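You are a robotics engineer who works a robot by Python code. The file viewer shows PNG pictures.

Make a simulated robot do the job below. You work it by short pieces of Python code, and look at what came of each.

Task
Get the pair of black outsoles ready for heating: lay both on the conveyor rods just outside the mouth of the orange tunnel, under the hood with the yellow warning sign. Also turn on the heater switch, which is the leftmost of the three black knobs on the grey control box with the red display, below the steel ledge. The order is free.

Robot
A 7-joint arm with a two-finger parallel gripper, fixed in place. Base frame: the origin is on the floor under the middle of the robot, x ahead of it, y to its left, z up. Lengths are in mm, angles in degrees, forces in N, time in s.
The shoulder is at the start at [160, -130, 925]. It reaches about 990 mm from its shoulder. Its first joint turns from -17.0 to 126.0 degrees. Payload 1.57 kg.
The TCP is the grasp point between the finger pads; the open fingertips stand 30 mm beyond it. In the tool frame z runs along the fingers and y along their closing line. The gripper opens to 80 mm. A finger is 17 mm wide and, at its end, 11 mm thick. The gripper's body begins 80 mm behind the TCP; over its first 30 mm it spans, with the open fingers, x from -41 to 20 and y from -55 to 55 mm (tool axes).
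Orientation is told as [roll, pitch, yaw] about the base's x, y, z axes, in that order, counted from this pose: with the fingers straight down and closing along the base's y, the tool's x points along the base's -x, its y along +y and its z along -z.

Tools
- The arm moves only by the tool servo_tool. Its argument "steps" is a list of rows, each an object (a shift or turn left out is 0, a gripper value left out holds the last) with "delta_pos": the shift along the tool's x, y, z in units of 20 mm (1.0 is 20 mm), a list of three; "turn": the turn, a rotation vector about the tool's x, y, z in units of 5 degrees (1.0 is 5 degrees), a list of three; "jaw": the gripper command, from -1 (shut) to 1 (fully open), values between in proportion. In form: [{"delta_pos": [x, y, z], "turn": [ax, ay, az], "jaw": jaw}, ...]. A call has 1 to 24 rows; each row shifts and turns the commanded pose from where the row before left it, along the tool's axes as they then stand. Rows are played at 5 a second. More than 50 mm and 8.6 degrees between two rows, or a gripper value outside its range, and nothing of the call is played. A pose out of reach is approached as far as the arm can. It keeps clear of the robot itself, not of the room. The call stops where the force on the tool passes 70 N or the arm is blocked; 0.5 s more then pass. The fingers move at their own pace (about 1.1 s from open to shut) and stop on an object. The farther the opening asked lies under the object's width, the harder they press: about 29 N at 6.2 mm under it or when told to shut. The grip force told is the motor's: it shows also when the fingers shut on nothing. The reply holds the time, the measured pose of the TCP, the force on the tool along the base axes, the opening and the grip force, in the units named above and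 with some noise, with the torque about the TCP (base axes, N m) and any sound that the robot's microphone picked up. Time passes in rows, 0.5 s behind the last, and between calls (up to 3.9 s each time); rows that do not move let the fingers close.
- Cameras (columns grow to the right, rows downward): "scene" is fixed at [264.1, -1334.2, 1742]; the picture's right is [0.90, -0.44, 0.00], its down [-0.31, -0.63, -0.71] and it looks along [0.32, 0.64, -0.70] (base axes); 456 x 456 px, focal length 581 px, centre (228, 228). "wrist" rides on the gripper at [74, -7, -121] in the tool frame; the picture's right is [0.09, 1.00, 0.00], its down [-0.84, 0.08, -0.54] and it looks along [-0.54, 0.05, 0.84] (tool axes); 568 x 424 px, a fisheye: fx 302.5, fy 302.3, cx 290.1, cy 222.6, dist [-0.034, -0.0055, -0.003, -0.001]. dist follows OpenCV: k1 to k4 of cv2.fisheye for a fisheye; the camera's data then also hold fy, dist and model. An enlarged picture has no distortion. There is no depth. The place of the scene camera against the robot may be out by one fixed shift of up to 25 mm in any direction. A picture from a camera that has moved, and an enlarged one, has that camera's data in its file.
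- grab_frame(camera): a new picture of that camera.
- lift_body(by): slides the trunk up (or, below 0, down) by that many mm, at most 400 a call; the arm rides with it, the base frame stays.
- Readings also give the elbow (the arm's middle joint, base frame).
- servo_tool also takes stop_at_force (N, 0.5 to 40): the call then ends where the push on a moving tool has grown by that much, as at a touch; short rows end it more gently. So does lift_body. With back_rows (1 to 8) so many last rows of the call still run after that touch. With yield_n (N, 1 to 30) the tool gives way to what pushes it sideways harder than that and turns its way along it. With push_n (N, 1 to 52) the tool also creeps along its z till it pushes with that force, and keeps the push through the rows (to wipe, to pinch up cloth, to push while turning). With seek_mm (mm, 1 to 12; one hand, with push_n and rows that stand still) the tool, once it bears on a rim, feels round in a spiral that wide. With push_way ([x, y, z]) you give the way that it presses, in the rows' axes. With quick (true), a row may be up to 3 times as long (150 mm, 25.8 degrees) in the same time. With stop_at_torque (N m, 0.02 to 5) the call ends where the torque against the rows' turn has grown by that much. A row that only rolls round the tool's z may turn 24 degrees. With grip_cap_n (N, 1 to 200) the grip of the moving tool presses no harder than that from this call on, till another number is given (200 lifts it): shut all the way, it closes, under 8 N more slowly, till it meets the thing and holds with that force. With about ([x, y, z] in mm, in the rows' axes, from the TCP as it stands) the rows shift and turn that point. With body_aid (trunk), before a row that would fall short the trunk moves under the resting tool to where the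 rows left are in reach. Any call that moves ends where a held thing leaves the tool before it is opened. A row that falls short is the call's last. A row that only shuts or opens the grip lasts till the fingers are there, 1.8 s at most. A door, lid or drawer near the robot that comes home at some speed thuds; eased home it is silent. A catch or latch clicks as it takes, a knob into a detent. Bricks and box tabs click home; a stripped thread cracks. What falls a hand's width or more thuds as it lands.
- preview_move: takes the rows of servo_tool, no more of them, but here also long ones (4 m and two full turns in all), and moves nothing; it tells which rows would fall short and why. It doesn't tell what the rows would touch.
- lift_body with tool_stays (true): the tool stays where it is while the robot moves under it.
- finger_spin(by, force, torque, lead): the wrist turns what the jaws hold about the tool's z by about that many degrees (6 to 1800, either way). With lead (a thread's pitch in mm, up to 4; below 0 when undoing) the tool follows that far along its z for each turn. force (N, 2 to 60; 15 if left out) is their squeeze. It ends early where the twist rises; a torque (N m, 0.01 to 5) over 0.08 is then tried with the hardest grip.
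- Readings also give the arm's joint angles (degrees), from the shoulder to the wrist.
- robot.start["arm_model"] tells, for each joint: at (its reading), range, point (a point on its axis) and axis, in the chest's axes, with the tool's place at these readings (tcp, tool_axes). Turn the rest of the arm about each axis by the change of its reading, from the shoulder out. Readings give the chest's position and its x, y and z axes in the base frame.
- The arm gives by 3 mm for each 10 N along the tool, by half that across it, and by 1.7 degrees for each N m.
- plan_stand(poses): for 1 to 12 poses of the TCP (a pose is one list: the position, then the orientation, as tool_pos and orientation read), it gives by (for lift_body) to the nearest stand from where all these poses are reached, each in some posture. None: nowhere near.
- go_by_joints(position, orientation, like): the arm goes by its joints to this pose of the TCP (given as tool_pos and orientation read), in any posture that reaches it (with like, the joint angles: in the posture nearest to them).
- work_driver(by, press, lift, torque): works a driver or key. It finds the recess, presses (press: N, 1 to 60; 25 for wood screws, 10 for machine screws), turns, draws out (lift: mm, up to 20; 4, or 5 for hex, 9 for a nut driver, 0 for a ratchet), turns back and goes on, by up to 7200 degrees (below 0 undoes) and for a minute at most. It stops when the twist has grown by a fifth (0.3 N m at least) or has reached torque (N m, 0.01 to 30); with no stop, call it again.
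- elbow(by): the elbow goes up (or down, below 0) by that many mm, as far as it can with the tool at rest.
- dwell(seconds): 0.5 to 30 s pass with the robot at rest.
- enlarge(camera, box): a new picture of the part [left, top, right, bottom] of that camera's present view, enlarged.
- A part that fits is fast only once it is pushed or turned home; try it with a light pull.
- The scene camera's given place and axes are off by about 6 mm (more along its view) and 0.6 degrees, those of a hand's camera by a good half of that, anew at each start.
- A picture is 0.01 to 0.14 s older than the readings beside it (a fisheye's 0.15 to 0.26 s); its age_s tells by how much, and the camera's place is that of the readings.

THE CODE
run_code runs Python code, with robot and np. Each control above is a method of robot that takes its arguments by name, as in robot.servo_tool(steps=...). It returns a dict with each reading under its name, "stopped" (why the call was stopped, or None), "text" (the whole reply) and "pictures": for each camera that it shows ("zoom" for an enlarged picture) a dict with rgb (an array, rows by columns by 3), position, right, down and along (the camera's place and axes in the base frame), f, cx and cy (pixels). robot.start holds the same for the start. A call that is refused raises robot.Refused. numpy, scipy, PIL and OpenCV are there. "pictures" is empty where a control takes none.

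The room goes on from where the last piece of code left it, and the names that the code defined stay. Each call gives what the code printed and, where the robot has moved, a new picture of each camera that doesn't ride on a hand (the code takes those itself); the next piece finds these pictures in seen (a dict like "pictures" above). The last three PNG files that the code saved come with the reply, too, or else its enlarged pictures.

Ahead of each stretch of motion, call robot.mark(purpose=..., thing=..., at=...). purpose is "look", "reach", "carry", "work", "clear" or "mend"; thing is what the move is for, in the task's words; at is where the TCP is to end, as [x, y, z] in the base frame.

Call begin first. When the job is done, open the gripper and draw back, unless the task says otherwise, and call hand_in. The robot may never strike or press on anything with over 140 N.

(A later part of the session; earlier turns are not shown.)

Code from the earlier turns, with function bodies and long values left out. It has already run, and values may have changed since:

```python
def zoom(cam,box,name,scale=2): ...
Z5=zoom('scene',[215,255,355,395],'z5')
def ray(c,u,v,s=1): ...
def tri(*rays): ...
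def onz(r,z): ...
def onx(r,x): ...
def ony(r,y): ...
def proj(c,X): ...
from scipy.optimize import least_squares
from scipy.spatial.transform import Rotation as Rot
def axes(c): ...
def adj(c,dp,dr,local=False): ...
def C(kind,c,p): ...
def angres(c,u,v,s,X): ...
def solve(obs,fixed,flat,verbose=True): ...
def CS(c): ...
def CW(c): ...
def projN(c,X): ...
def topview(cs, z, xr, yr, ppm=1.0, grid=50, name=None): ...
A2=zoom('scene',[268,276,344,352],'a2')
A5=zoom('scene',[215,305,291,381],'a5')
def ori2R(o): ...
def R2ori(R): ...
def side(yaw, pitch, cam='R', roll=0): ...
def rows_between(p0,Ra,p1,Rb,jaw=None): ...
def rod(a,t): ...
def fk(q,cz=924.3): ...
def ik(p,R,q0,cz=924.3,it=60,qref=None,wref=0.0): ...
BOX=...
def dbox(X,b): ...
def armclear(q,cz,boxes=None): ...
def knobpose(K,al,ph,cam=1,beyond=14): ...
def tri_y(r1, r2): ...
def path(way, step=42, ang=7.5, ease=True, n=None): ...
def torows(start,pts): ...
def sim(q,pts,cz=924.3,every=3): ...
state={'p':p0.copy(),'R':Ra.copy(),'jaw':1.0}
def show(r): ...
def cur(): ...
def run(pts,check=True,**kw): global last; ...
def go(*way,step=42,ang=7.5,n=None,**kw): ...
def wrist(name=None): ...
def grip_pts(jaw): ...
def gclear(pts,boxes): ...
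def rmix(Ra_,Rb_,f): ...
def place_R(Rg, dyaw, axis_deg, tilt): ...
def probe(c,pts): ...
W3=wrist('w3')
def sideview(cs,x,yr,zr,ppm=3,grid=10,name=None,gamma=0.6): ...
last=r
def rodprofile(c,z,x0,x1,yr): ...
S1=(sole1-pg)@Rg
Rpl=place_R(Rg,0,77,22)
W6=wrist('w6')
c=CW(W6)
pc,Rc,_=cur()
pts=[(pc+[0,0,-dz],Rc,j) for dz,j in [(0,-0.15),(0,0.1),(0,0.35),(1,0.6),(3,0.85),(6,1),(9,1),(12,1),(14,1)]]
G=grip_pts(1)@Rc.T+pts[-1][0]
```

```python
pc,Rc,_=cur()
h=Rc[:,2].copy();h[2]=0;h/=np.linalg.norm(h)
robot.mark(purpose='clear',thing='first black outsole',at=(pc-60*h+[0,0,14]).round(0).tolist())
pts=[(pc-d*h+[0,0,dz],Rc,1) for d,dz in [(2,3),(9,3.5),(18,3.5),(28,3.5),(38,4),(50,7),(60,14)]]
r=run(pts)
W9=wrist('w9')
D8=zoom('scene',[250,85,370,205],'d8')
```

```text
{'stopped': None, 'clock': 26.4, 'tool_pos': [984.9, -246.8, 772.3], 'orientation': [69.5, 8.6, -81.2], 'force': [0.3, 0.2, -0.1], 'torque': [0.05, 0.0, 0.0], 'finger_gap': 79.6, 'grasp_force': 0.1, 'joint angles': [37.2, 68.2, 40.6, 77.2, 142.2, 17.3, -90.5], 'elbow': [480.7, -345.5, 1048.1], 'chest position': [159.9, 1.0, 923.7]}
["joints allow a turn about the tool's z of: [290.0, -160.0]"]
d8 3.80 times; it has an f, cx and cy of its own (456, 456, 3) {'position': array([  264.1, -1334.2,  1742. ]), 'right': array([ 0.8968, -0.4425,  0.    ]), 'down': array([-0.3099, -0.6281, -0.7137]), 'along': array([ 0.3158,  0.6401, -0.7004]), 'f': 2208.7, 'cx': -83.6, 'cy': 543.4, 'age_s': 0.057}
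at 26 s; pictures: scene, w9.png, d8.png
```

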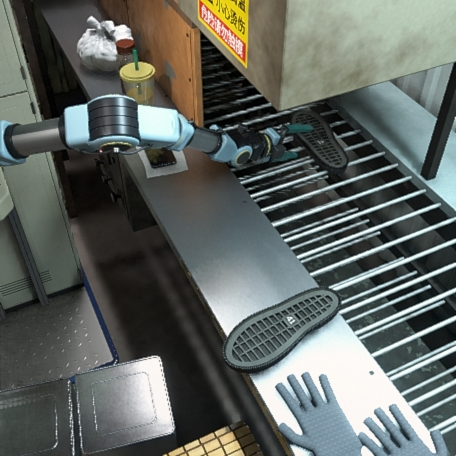

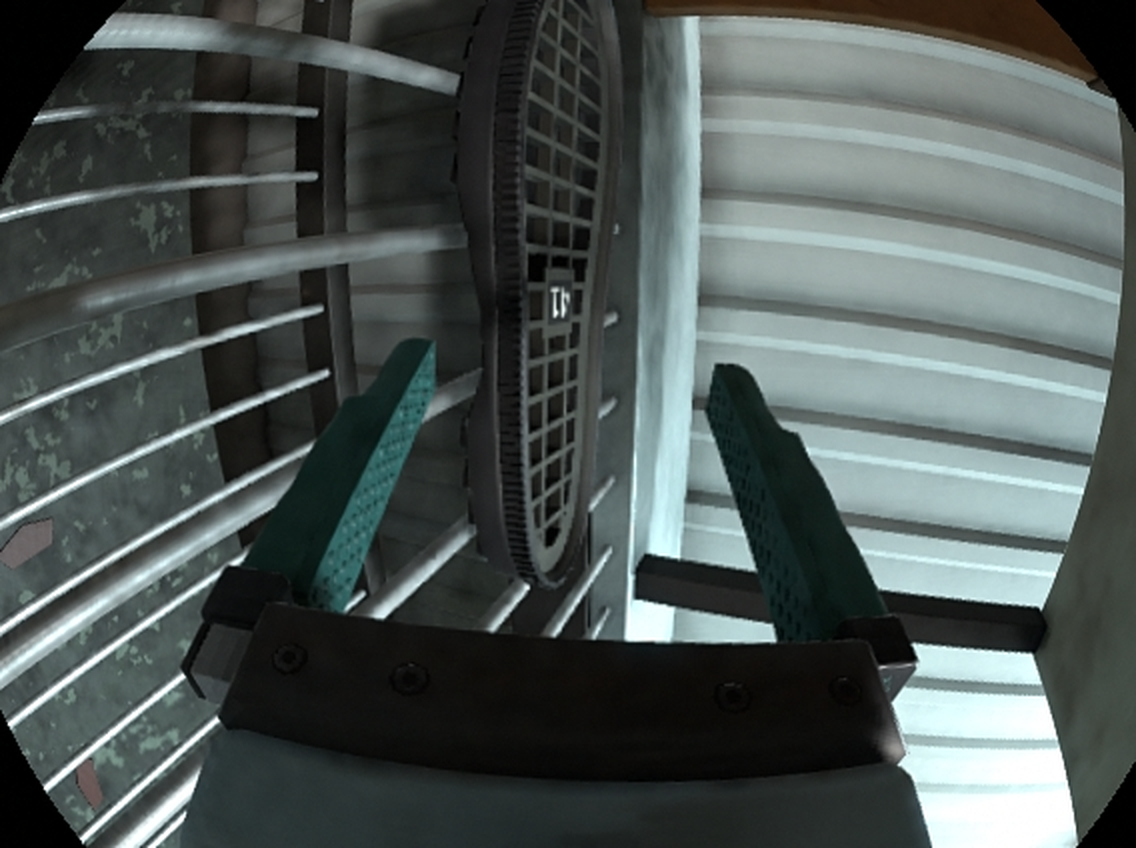

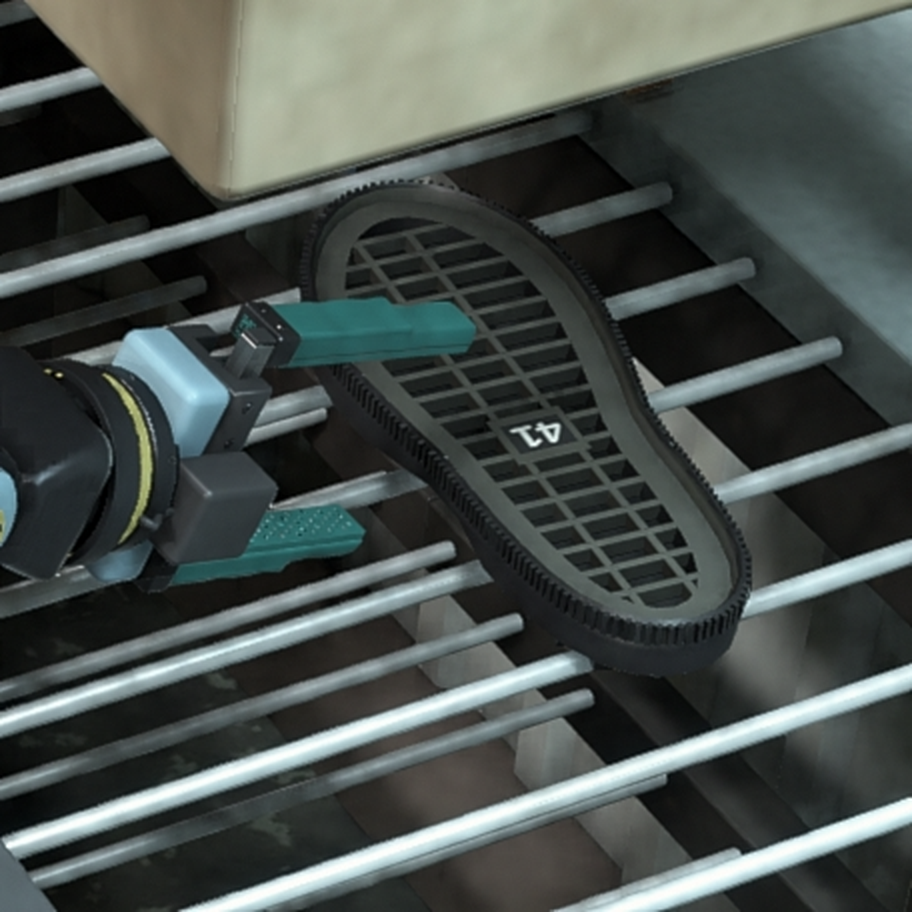

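```python
topview([CS(D8)],734,(800,1260),(-420,-20),2.2,grid=20,name='t1.png')
topview([CS(Z5),CS(A2),CS(A5)],749,(500,840),(-840,-660),3.5,grid=20,name='t2.png')
Rg2=side(-25,0,'L')
h2=Rg2[:,2]
G2=np.array([552.5,-767,735.5])-30*h2
c0=cur()
way=[c0,(np.array([900,-290,812.]),c0[1],0.9),(np.array([560,-570,822.]),rmix(c0[1],Rg2,0.85),0.7),(np.array([478,-680,775.]),Rg2,0.6),(G2-45*h2,Rg2,0.6)]
pts=path(way,step=42); print(len(pts),G2)
print(gclear(pts,{'sole':([524,-810,719],[820,-683,749]),'ledge':BOX['ledge'],'rods':([800,-1500,600],[1250,900,706])}))
sim(np.array(last['joint angles']),pts,every=3)
print(robot.preview_move(steps=torows(c0,pts+[(G2,Rg2,0.6)]))['text'])
```

```text
20 [ 525.31076639 -754.32145215  735.5       ]
{'sole': [357, 348, 336, 325, 309, 291, 271, 250, 228, 205, 181, 157, 132, 104, 75, 42, 17, 15, 13, 17], 'ledge': [63, 63, 63, 56, 49, 45, 45, 47, 49, 51, 52, 53, 53, 55, 53, 50, 54, 54, 50, 46], 'rods': [19, 38, 50, 53, 55, 57, 60, 74, 95, 119, 144, 170, 195, 219, 244, 269, 288, 292, 288, 284]}
0 [ 968. -254.  782.] err 0.0 [ 39.  66.  41.  81. 142.  19. -91.] elb [ 470. -351. 1063.] [('ledge', 73.0), ('rods', 85.0)]
3 [ 871. -308.  814.] err 0.1 [ 51.  55.  40. 101. 143.  28. -92.] elb [ 398. -385. 1129.] [('ledge', 94.0), ('cab', 117.0)]
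6 [ 773. -377.  818.] err 0.0 [ 60.  49.  36. 116. 146.  44. -97.] elb [ 341. -402. 1163.] [('ledge', 90.0), ('cab', 117.0)]
9 [ 678. -455.  821.] err 0.0 [ 72.  47.  33. 125. 142.  55. -98.] elb [ 280. -426. 1173.] [('ledge', 82.0), ('cab', 116.0)]
12 [ 590. -538.  822.] err 0.0 [ 82.  48.  29. 126. 135.  64. -98.] elb [ 222. -448. 1167.] [('ledge', 105.0), ('cab', 116.0)]
15 [ 507. -624.  806.] err 0.0 [ 91.  53.  24. 121. 125.  68. -93.] elb [ 168. -472. 1140.] [('cab', 116.0), ('ledge', 141.0)]
18 [ 480. -719.  748.] err 0.0 [ 93.  64.  20. 103. 118.  67. -86.] elb [ 157. -508. 1067.] [('cab', 116.0), ('ledge', 141.0)]
19 [ 485. -735.  736.] err 0.0 [ 92.  67.  20.  98. 118.  66. -85.] elb [ 161. -514. 1050.] [('cab', 116.0), ('ledge', 136.0)]
every row is in reach
at 26 s; pictures: scene, t1.png, t2.png
```

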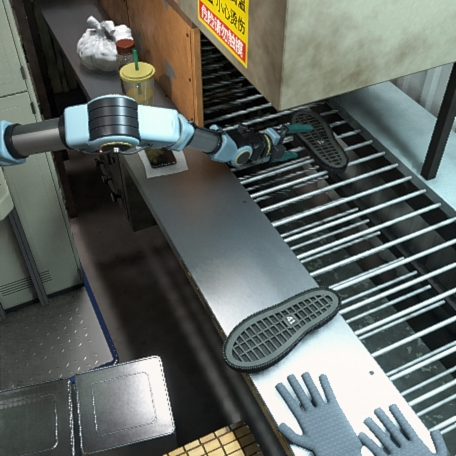

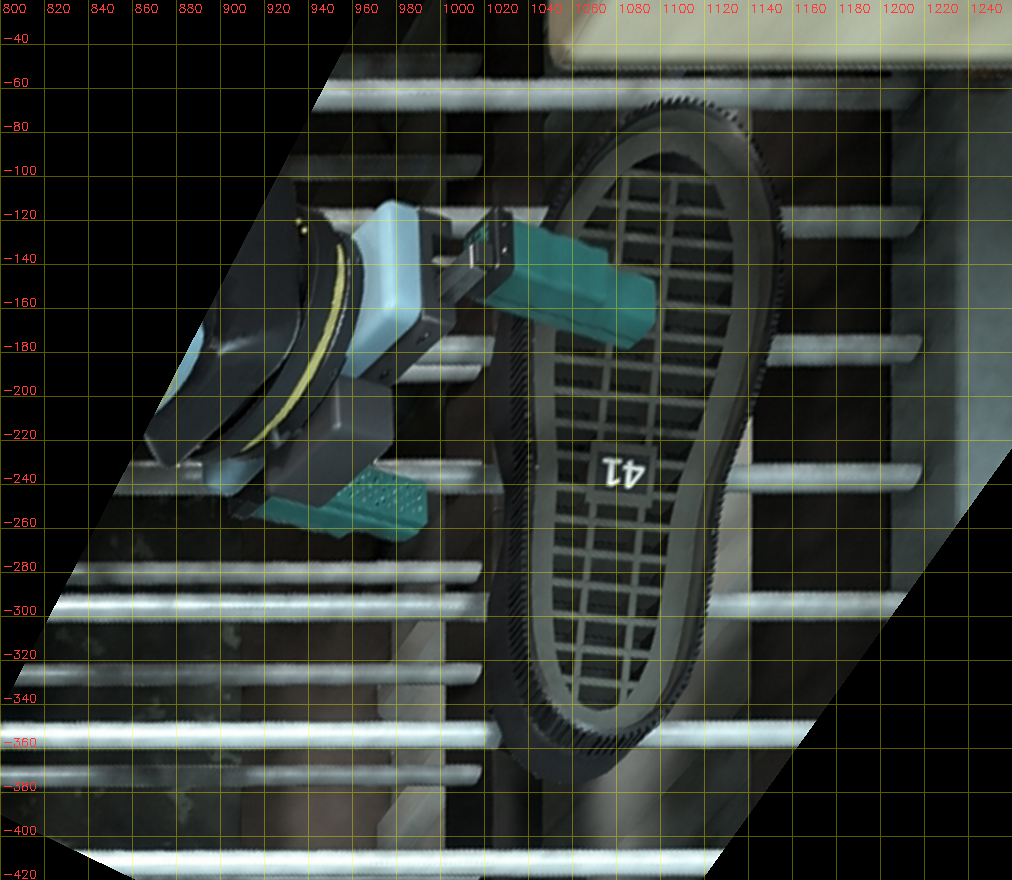

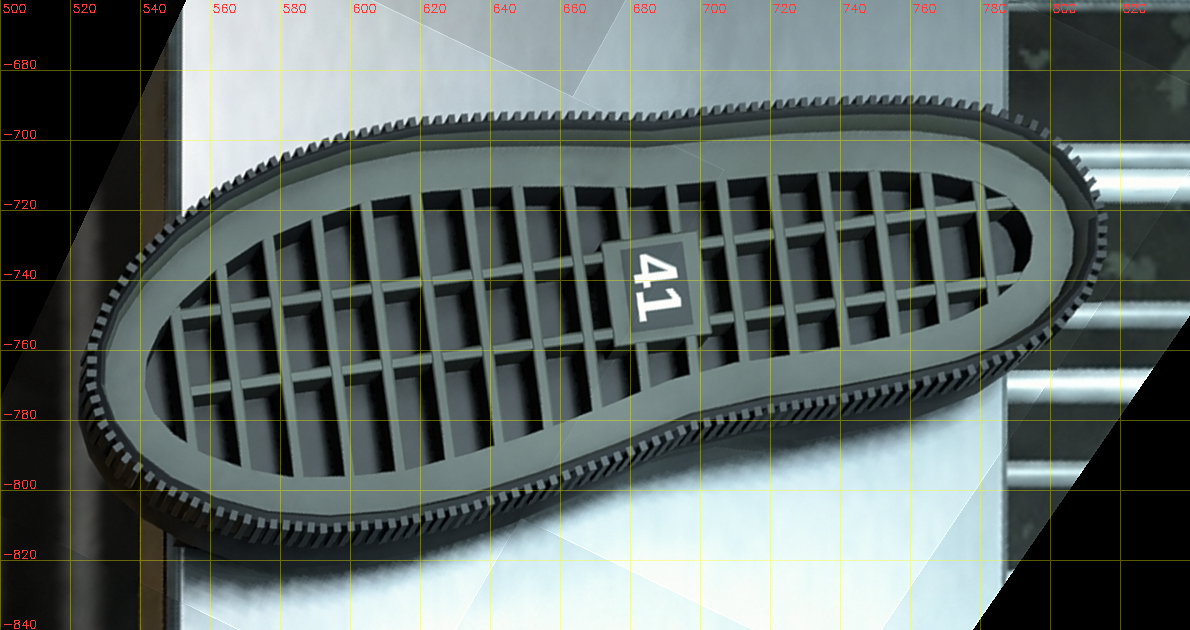

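```python
G2=np.array([552.5,-771,736])-30*h2
way=[c0,(np.array([900,-290,812.]),c0[1],0.9),(np.array([560,-570,822.]),rmix(c0[1],Rg2,0.85),0.7),(np.array([474,-680,778.]),Rg2,0.6),(G2-50*h2,Rg2,0.6)]
pts=path(way,step=42)
robot.mark(purpose='reach',thing='second black outsole',at=G2.round(0).tolist())
r=run(pts)
W10=wrist('w10')
D9=zoom('scene',[170,290,290,410],'d9')
E4=robot.enlarge(camera='wrist',box=[200,100,360,260])['pictures']['zoom']
sideview([CW(W10),CW(E4)],535,(-850,-680),(680,780),7,name='t1.png');
```

```text
{'stopped': None, 'clock': 31.5, 'tool_pos': [481.3, -735.3, 735.3], 'orientation': [90.1, 0.3, -115.1], 'force': [0.0, 0.3, 0.6], 'torque': [0.02, 0.03, 0.01], 'finger_gap': 64.0, 'grasp_force': 0.0, 'joint angles': [93.4, 67.0, 21.6, 98.5, 116.7, 65.3, -85.1], 'elbow': [152.3, -513.0, 1047.9], 'chest position': [160.5, -1.2, 925.3]}
["joints allow a turn about the tool's z of: [270.0, -130.0]"]
d9 3.80 times; it has an f, cx and cy of its own (456, 456, 3) {'position': array([  264.1, -1334.2,  1742. ]), 'right': array([ 0.8968, -0.4425,  0.    ]), 'down': array([-0.3099, -0.6281, -0.7137]), 'along': array([ 0.3158,  0.6401, -0.7004]), 'f': 2208.7, 'cx': 220.4, 'cy': -235.6, 'age_s': 0.084}
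at 32 s; pictures: scene, w10.png, d9.png, t1.png
```

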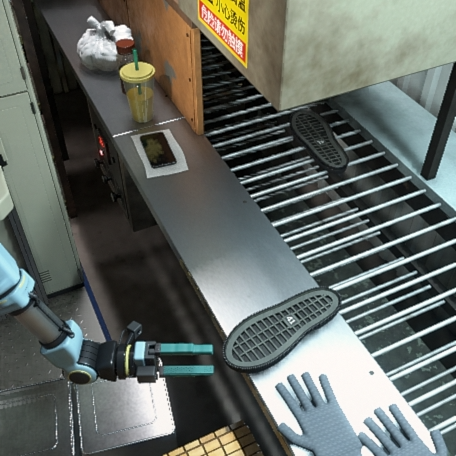

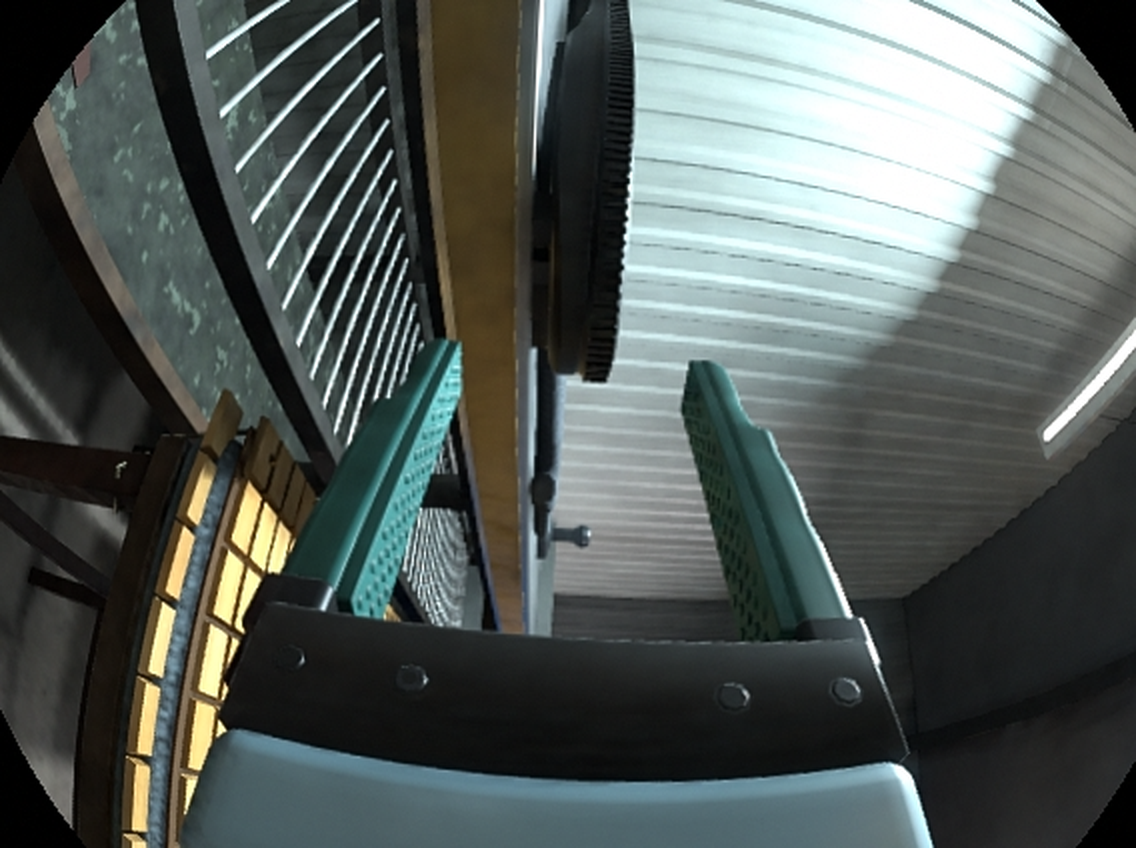

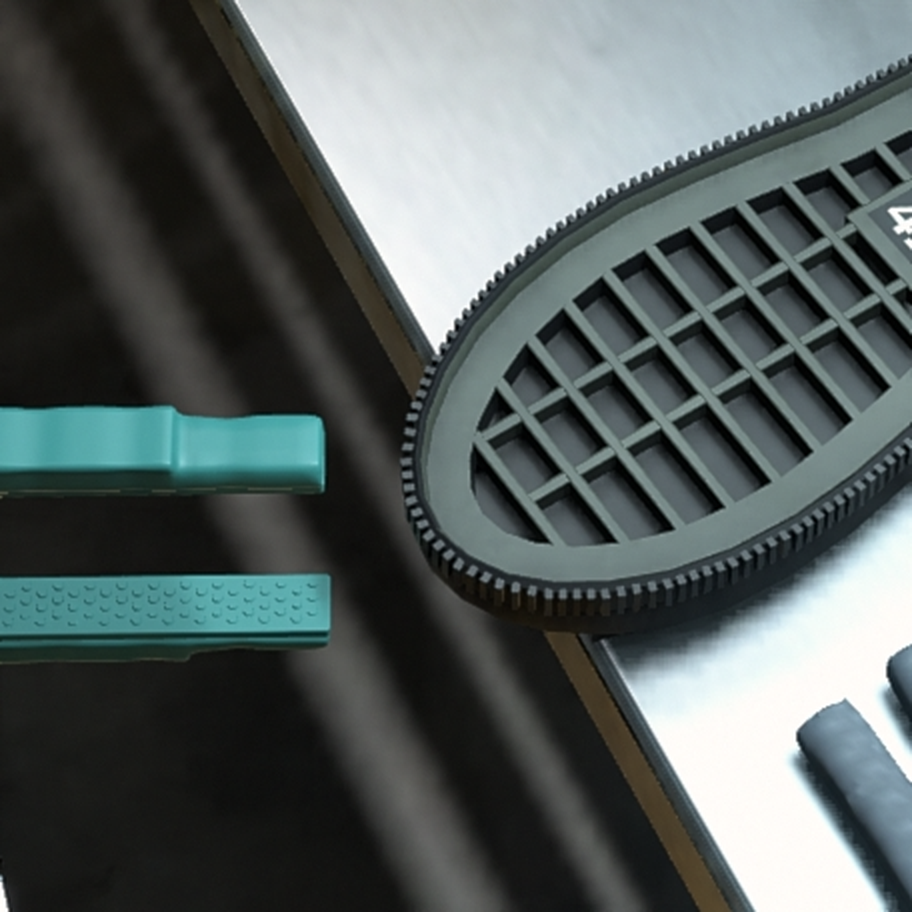

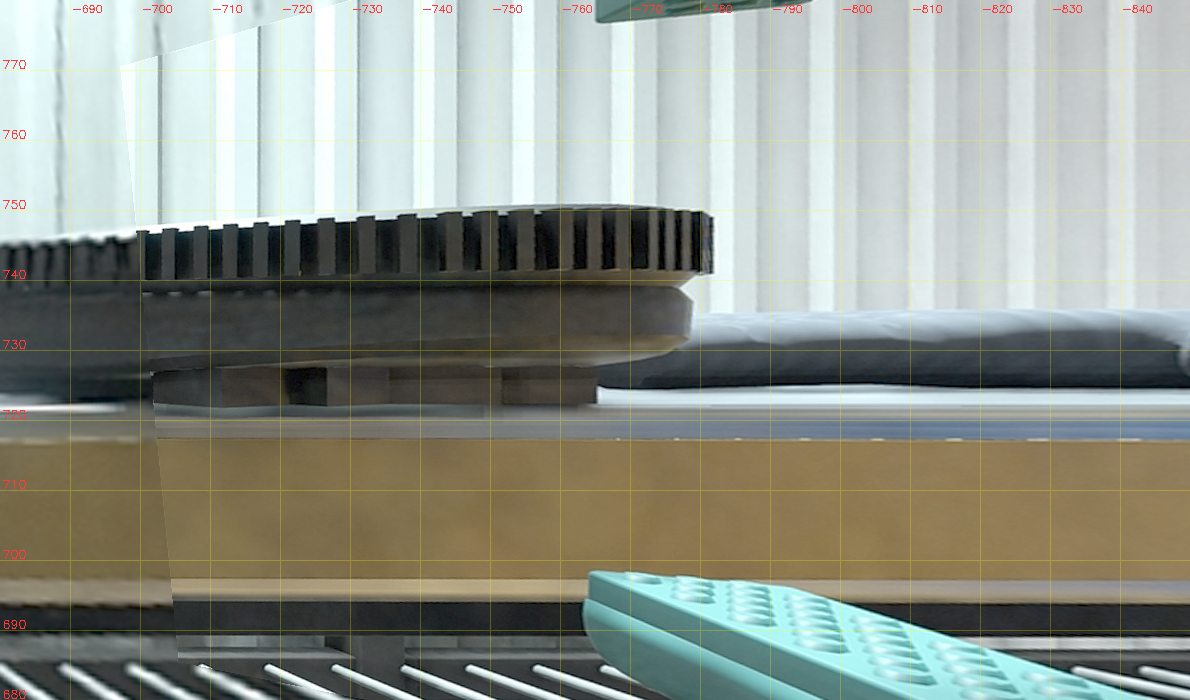

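```python
pc,Rc,_=cur()
for x,uv in [(8.5,(330,575)),(-8.5,(330,634))]:
    X=pc+Rc@[x,-32,30]; print(X.round(1),onz(ray(CS(D9),*uv,2),X[2]))
print('edge',[onz(ray(CS(D9),*uv,2),z) for uv,z in [((300,132),717),((700,790),717),((283,135),713),((682,795),713)]])
print('toe tangent',onz(ray(CW(W10),597,381,2),745), ray(CW(W10),597,381,2))
print('strip',onz(ray(CW(W10),521,300,2),719),[onx(ray(CW(W10),*uv,2),559) for uv in [(452,250),(517,250)]],[onx(ray(CW(W3),*uv,2),559) for uv in [(450,500),(506,500)]])
```

```text
[ 512.2 -740.2  703.4] [ 509.6 -743.9  703.4]
[ 505.  -755.6  703.3] [ 502.2 -759.9  703.3]
edge [array([ 559.2, -616.9,  717. ]), array([ 564.3, -848.4,  717. ]), array([ 555.6, -612.9,  713. ]), array([ 560.7, -845.8,  713. ])]
toe tangent [ 525.2 -767.9  745. ] (array([ 400.87200387, -611.67550257,  732.54324789]), array([ 0.62138042, -0.78103148,  0.06225919]))
strip [ 534.3 -742.   719. ] [array([ 559. , -743.6,  692.7]), array([ 559. , -742.3,  715.1])] [array([ 559. , -471. ,  690.5]), array([ 559. , -468.7,  713.9])]
at 32 s; pictures: none, as the robot has not moved
```

```python
G2=np.array([553,-767.5,736])-30*h2
pts=[(G2-d*h2,Rg2,0.5) for d in (38,24,12,4,0)]
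r=run(pts,stop_at_force=8)
W11=wrist('w11')
D10=zoom('scene',[190,310,280,400],'d10')
pc,Rc,_=cur(); print(pc+Rc@[8.5,0,30],pc+Rc@[-8.5,0,30])
```

```text
{'stopped': None, 'clock': 33.9, 'tool_pos': [527.0, -755.4, 736.2], 'orientation': [90.1, -0.2, -115.0], 'force': [0.3, 0.0, -0.3], 'torque': [0.03, -0.01, 0.03], 'finger_gap': 60.1, 'grasp_force': 0.0, 'joint angles': [89.1, 69.0, 22.9, 92.0, 119.0, 61.5, -83.8], 'elbow': [181.9, -519.2, 1035.0], 'chest position': [160.6, -1.2, 925.3]}
["joints allow a turn about the tool's z of: [270.0, -130.0]"]
d10 5.07 times; it has an f, cx and cy of its own (456, 456, 3) {'position': array([  264.1, -1334.2,  1742. ]), 'right': array([ 0.8968, -0.4425,  0.    ]), 'down': array([-0.3099, -0.6281, -0.7137]), 'along': array([ 0.3158,  0.6401, -0.7004]), 'f': 2944.9, 'cx': 192.5, 'cy': -415.5, 'age_s': 0.079}
[ 557.78150278 -760.37479364  736.22268899] [ 550.5970361  -775.78193215  736.28203007]
at 34 s; pictures: scene, w11.png, d10.png
```

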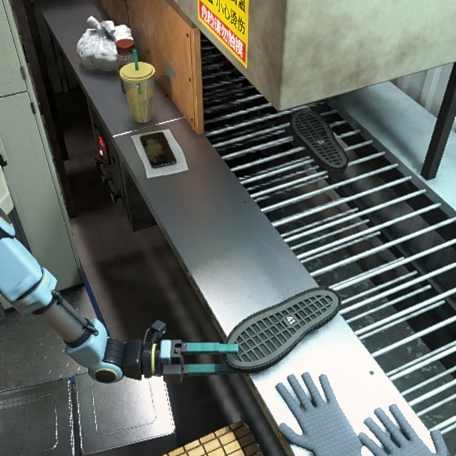

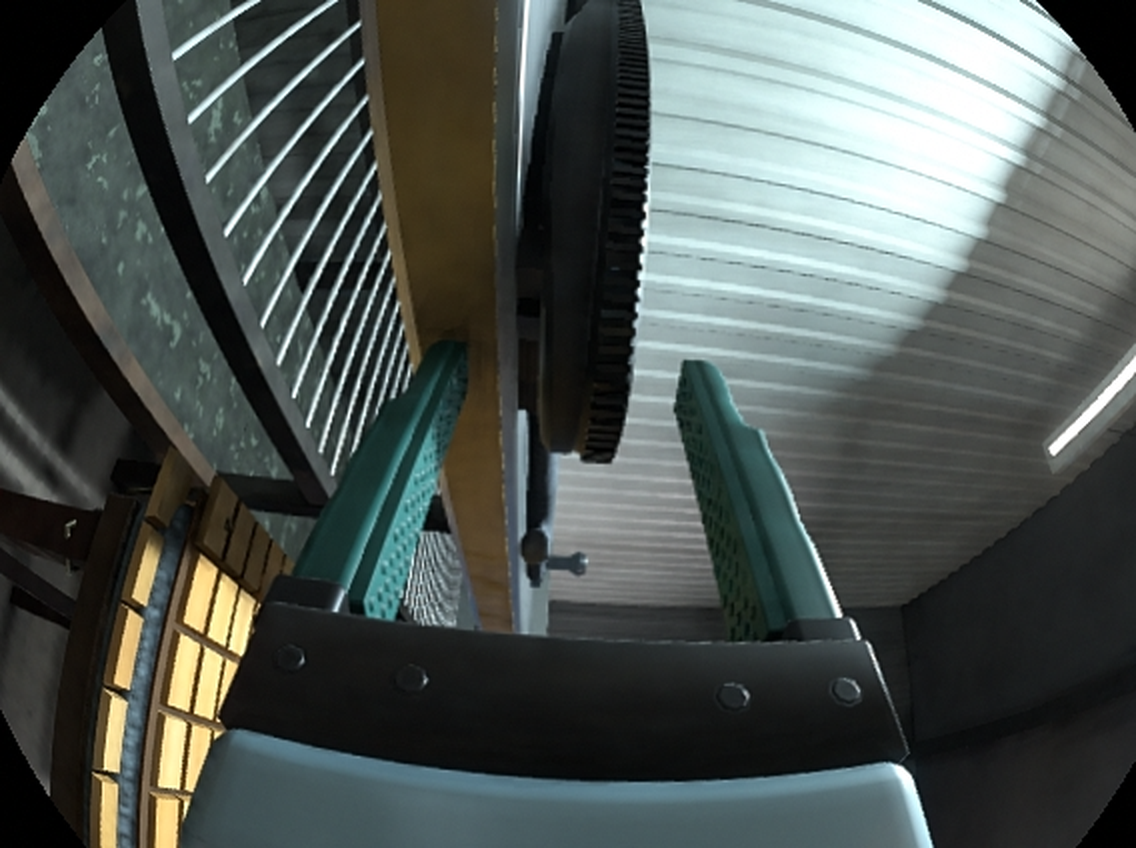

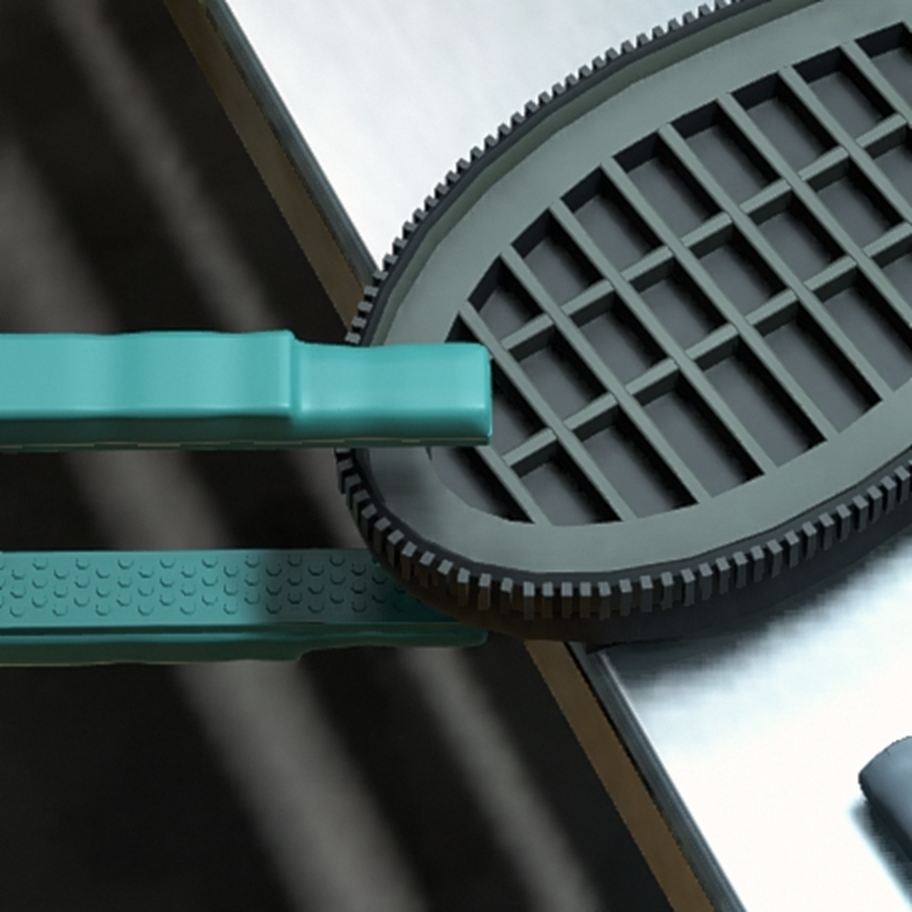

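```python
r=robot.servo_tool(steps=[{'jaw':-1}]); last=r; state['jaw']=-1; show(r)
pg2,Rg2m,_=cur()
W12=wrist()
robot.mark(purpose='carry',thing='second black outsole',at=[915,-365,775])
if 20<r['finger_gap']<34:
    r=run([(pg2+[0,0,dz],Rg2m,-1) for dz in (5,15,28,38)])
W13=wrist('w13')
D11=zoom('scene',[190,240,350,400],'d11')
```

```text
{'stopped': None, 'clock': 35.0, 'tool_pos': [525.7, -756.1, 735.5], 'orientation': [89.5, -0.4, -114.9], 'force': [0.3, -0.4, 0.4], 'torque': [-0.08, 0.38, 0.0], 'finger_gap': 18.9, 'grasp_force': 29.1, 'joint angles': [89.1, 68.8, 22.7, 92.1, 118.9, 61.0, -83.8], 'elbow': [180.2, -518.4, 1035.6], 'chest position': [160.6, -1.3, 925.3]}
['mean force: [-0.12, 0.02, 0.35]', "joints allow a turn about the tool's z of: [270.0, -130.0]"]
d11 2.85 times; it has an f, cx and cy of its own (456, 456, 3) {'position': array([  264.1, -1334.2,  1742. ]), 'right': array([ 0.8968, -0.4425,  0.    ]), 'down': array([-0.3099, -0.6281, -0.7137]), 'along': array([ 0.3158,  0.6401, -0.7004]), 'f': 1656.5, 'cx': 108.3, 'cy': -34.2, 'age_s': 0.065}
at 35 s; pictures: scene, w13.png, d11.png
```

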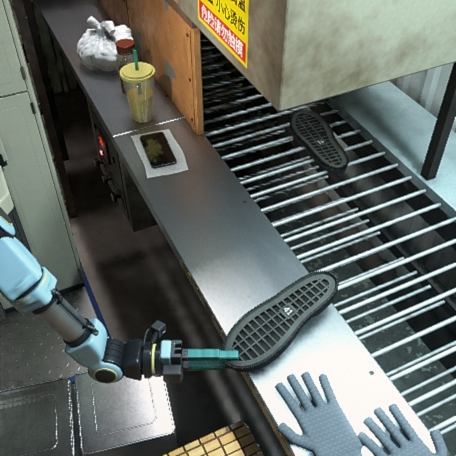

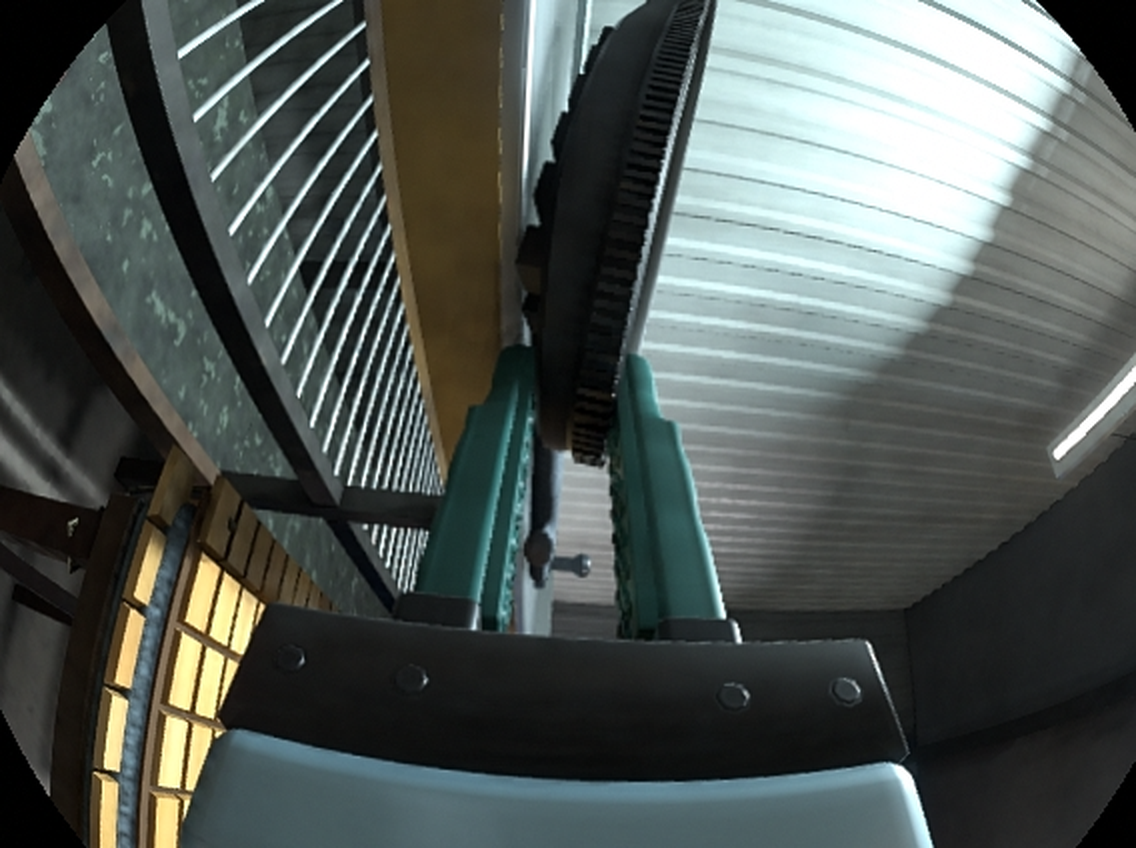

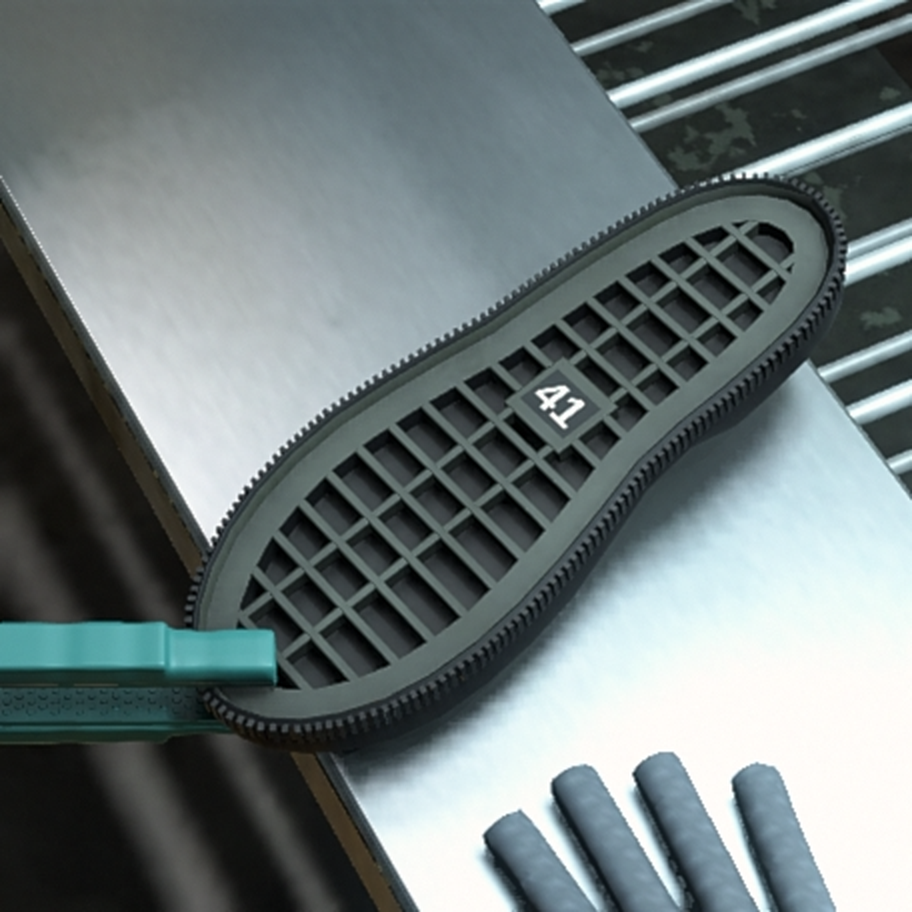

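```python
r=run([(pg2+[0,0,dz],Rg2m,-1) for dz in (4,12,24,34)])
W13=wrist('w13')
D12=zoom('scene',[190,230,350,390],'d12')
E5=zoom('wrist',[200,0,400,250],'e5')
```

```text
{'stopped': None, 'clock': 36.0, 'tool_pos': [524.5, -753.4, 769.7], 'orientation': [89.9, -0.2, -115.2], 'force': [0.3, -1.3, -1.6], 'torque': [-0.05, 0.37, 0.03], 'finger_gap': 18.9, 'grasp_force': 29.0, 'joint angles': [89.8, 64.7, 23.6, 94.7, 119.5, 60.3, -82.5], 'elbow': [176.2, -509.9, 1062.8], 'chest position': [160.6, -1.2, 925.3]}
["joints allow a turn about the tool's z of: [350.0, -130.0]"]
d12 2.85 times; it has an f, cx and cy of its own (456, 456, 3) {'position': array([  264.1, -1334.2,  1742. ]), 'right': array([ 0.8968, -0.4425,  0.    ]), 'down': array([-0.3099, -0.6281, -0.7137]), 'along': array([ 0.3158,  0.6401, -0.7004]), 'f': 1656.5, 'cx': 108.3, 'cy': -5.7, 'age_s': 0.06}
e5 1.70 times; it has an f, cx and cy of its own (568, 568, 3) {'position': array([ 448. , -636.2,  764.2]), 'right': array([0.0415, 0.0871, 0.9954]), 'down': array([-0.8449, -0.5287,  0.0816]), 'along': array([ 0.5334, -0.8444,  0.0517]), 'f': 513.4, 'cx': 258.1, 'cy': 518.7, 'age_s': 0.198}
at 36 s; pictures: scene, w13.png, d12.png, e5.png
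```

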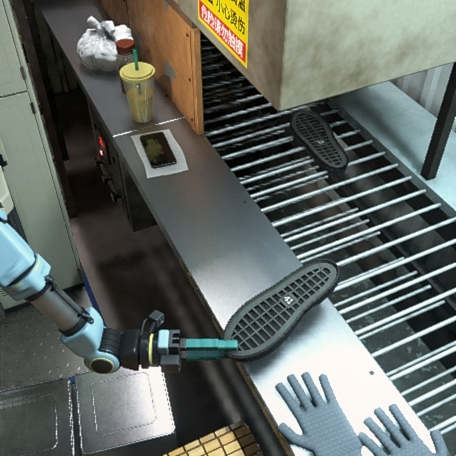

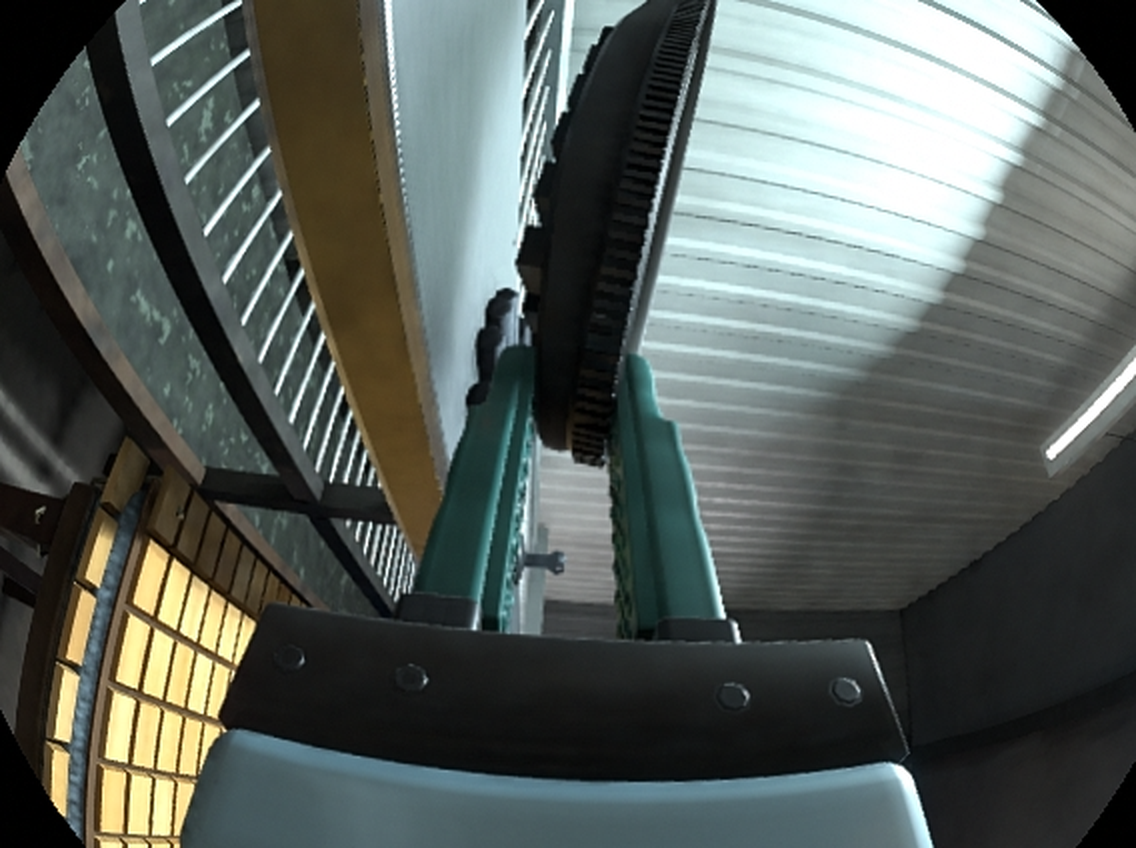

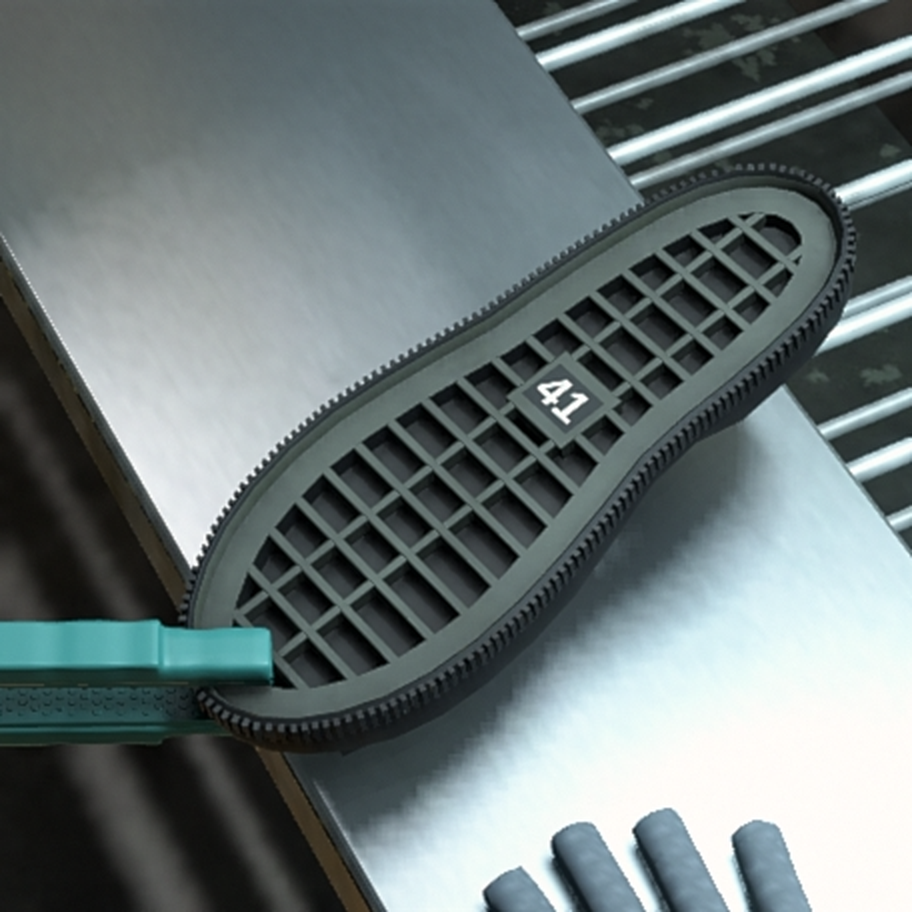

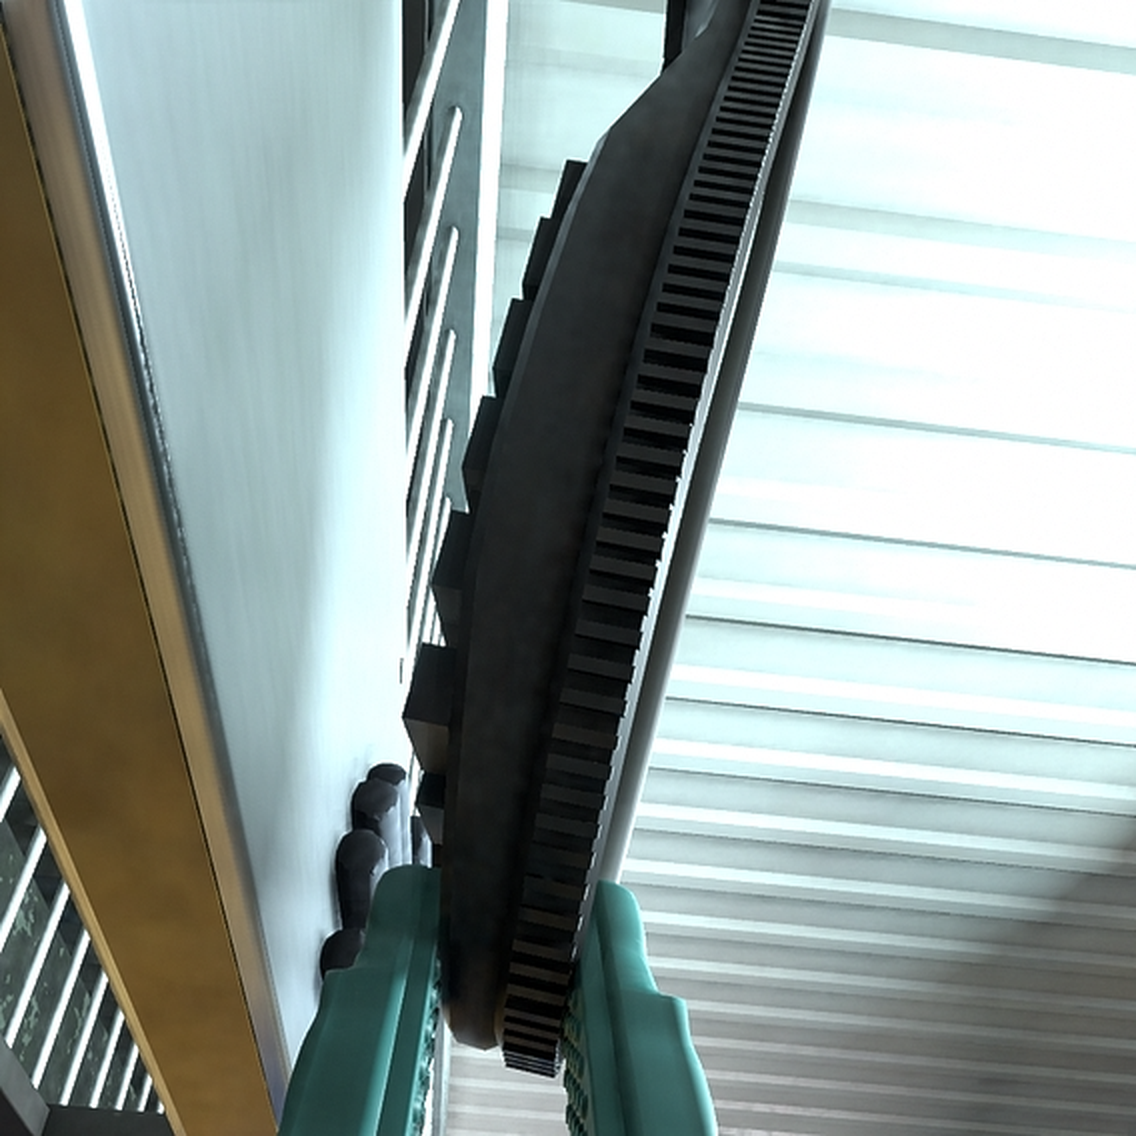

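```python
src=[((432,416),742.5),((497,375),742.5),((556,437),742.5),((488,480),742.5),((122,603),741),((713,267),741),((750,313),741)]
dst=[(508,393),(567,352),(620,402),(561,447),(243,617),(756,222),(788,261)]
OFF=np.array([2.7,4,0])
X0=np.array([onz(ray(CS(Z5),*uv,2),z) for uv,z in src])
pc,Rc,_=cur(); piv=np.array([545,-765,738.])
def T2(x,X): return (X-piv)@Rot.from_rotvec(np.radians(x[:3])).as_matrix().T+piv+x[3:]
def res(x):
    X=T2(x,X0); return np.r_[np.ravel([proj(CS(D12),p)*2+0.5-np.array(uv) for p,uv in zip(X,dst)])/2,(x[3:]-[-2.5,2,32])/1.5]
o=least_squares(res,np.r_[0,-8,0,0,0,32.]); print(o.x.round(1),o.cost)
outl2=np.array([[524,-767],[530,-745],[550,-722],[580,-703],[620,-694],[685,-692],[760,-687],[790,-692],[810,-708],[816,-726],[808,-750],[785,-765],[740,-775],[695,-783],[640,-802],[595,-811],[560,-806],[535,-790]],float)
cen=outl2.mean(0); inset=cen+(outl2-cen)*np.array([0.97,0.92])
zb=np.where(inset[:,0]<575,719.3+(575-inset[:,0])*0.2,719.3)
sole2=np.vstack([np.c_[inset,zb],np.c_[outl2,np.full(len(outl2),749.5)]])
S2=(T2(o.x,sole2)+OFF-pc)@Rc; COM2=(T2(o.x,np.array([[665,-748,735.]]))[0]+OFF-pc)@Rc
Rs=Rot.from_rotvec(np.radians(o.x[:3])).as_matrix()
N2=Rc.T@Rs@[0,0,1]; AX2=Rc.T@Rs@[np.cos(np.radians(8)),np.sin(np.radians(8)),0]
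print('normal',Rc@N2,'axis',Rc@AX2)
def pose2(axis,tilt,bank=0):
    # sole's axis at heading 'axis', heel lower than toe by tilt, banked about its axis
    a=np.radians(axis); A=np.array([np.cos(a),np.sin(a),0]);Nn=np.array([0,0,1.]);Lf=np.cross(Nn,A)
    Wd=np.array([A,Lf,Nn]).T; Tl=np.array([AX2,np.cross(N2,AX2),N2]).T
    return Rot.from_rotvec(np.radians(tilt)*Lf).as_matrix()@Rot.from_rotvec(np.radians(bank)*A).as_matrix()@Wd@Tl.T
for axis,tilt,bank in [(80,3,0),(80,5,0),(80,7,0),(80,5,5),(80,3,8)]:
    R=pose2(axis,tilt,bank); P_=S2@R.T; z=705.3-P_[:,2].min()
    G=grip_pts(1)@R.T
    zr=705.3+3-G[:72,2].min()
    com=np.array([945,-222,0]); p=com-R@COM2; p[2]=z
    pr=p.copy();pr[2]=zr
    print(axis,tilt,bank,'touch z',z.round(1),'release z',zr.round(1),p.round(0),'z',R[:,2].round(2),'x',R[:,0].round(2),'head',np.degrees(np.arctan2(R[1,2],R[0,2])).round(0),
      'body low',(G[72:,2].min()+zr).round(0),gclear([(pr,R,1)],{'ledge':BOX['ledge']}),'ext',(P_+p)[:,:2].min(0).round(0),(P_+p)[:,:2].max(0).round(0),ik(p,R,last['joint angles'])[0].round(0),ik(p,R,last['joint angles'])[1].round(1))
```

```text
[ -2.3 -11.9   2.5  -0.1   1.5  32.7] 14.302393839561574
normal [-0.20651765  0.03584496  0.97778607] axis [0.96282688 0.18527318 0.19656614]
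80 3 0 touch z 743.2 release z 763.7 [ 911. -360.  743.] z [ 0.7   0.67 -0.24] x [-0.7   0.71 -0.09] head 44.0 body low 728.0 {'ledge': [17]} ext [ 876. -361.] [998. -71.] [ 42.  77.  21.  53.  68.  61. -39.] 0.1
80 5 0 touch z 753.2 release z 764.2 [ 911. -359.  753.] z [ 0.7   0.66 -0.27] x [-0.7   0.7  -0.11] head 43.0 body low 731.0 {'ledge': [20]} ext [ 876. -360.] [998. -71.] [ 41.  75.  20.  55.  67.  60. -39.] 0.1
80 7 0 touch z 763.2 release z 764.7 [ 911. -359.  763.] z [ 0.7   0.65 -0.3 ] x [-0.7   0.7  -0.13] head 43.0 body low 734.0 {'ledge': [24]} ext [ 876. -359.] [998. -71.] [ 41.  73.  20.  56.  66.  59. -39.] 0.1
80 5 5 touch z 754.9 release z 764.6 [ 911. -360.  755.] z [ 0.68  0.66 -0.32] x [-0.7   0.71 -0.04] head 44.0 body low 738.0 {'ledge': [27]} ext [ 878. -360.] [999. -71.] [ 40.  74.  19.  54.  64.  60. -32.] 0.0
80 3 8 touch z 746.9 release z 764.6 [ 912. -360.  747.] z [ 0.67  0.67 -0.32] x [-0.7   0.71  0.02] head 45.0 body low 737.0 {'ledge': [27]} ext [ 878. -361.] [1000.  -71.] [ 40.  76.  19.  51.  63.  61. -28.] 0.0
at 36 s; pictures: none, as the robot has not moved
```

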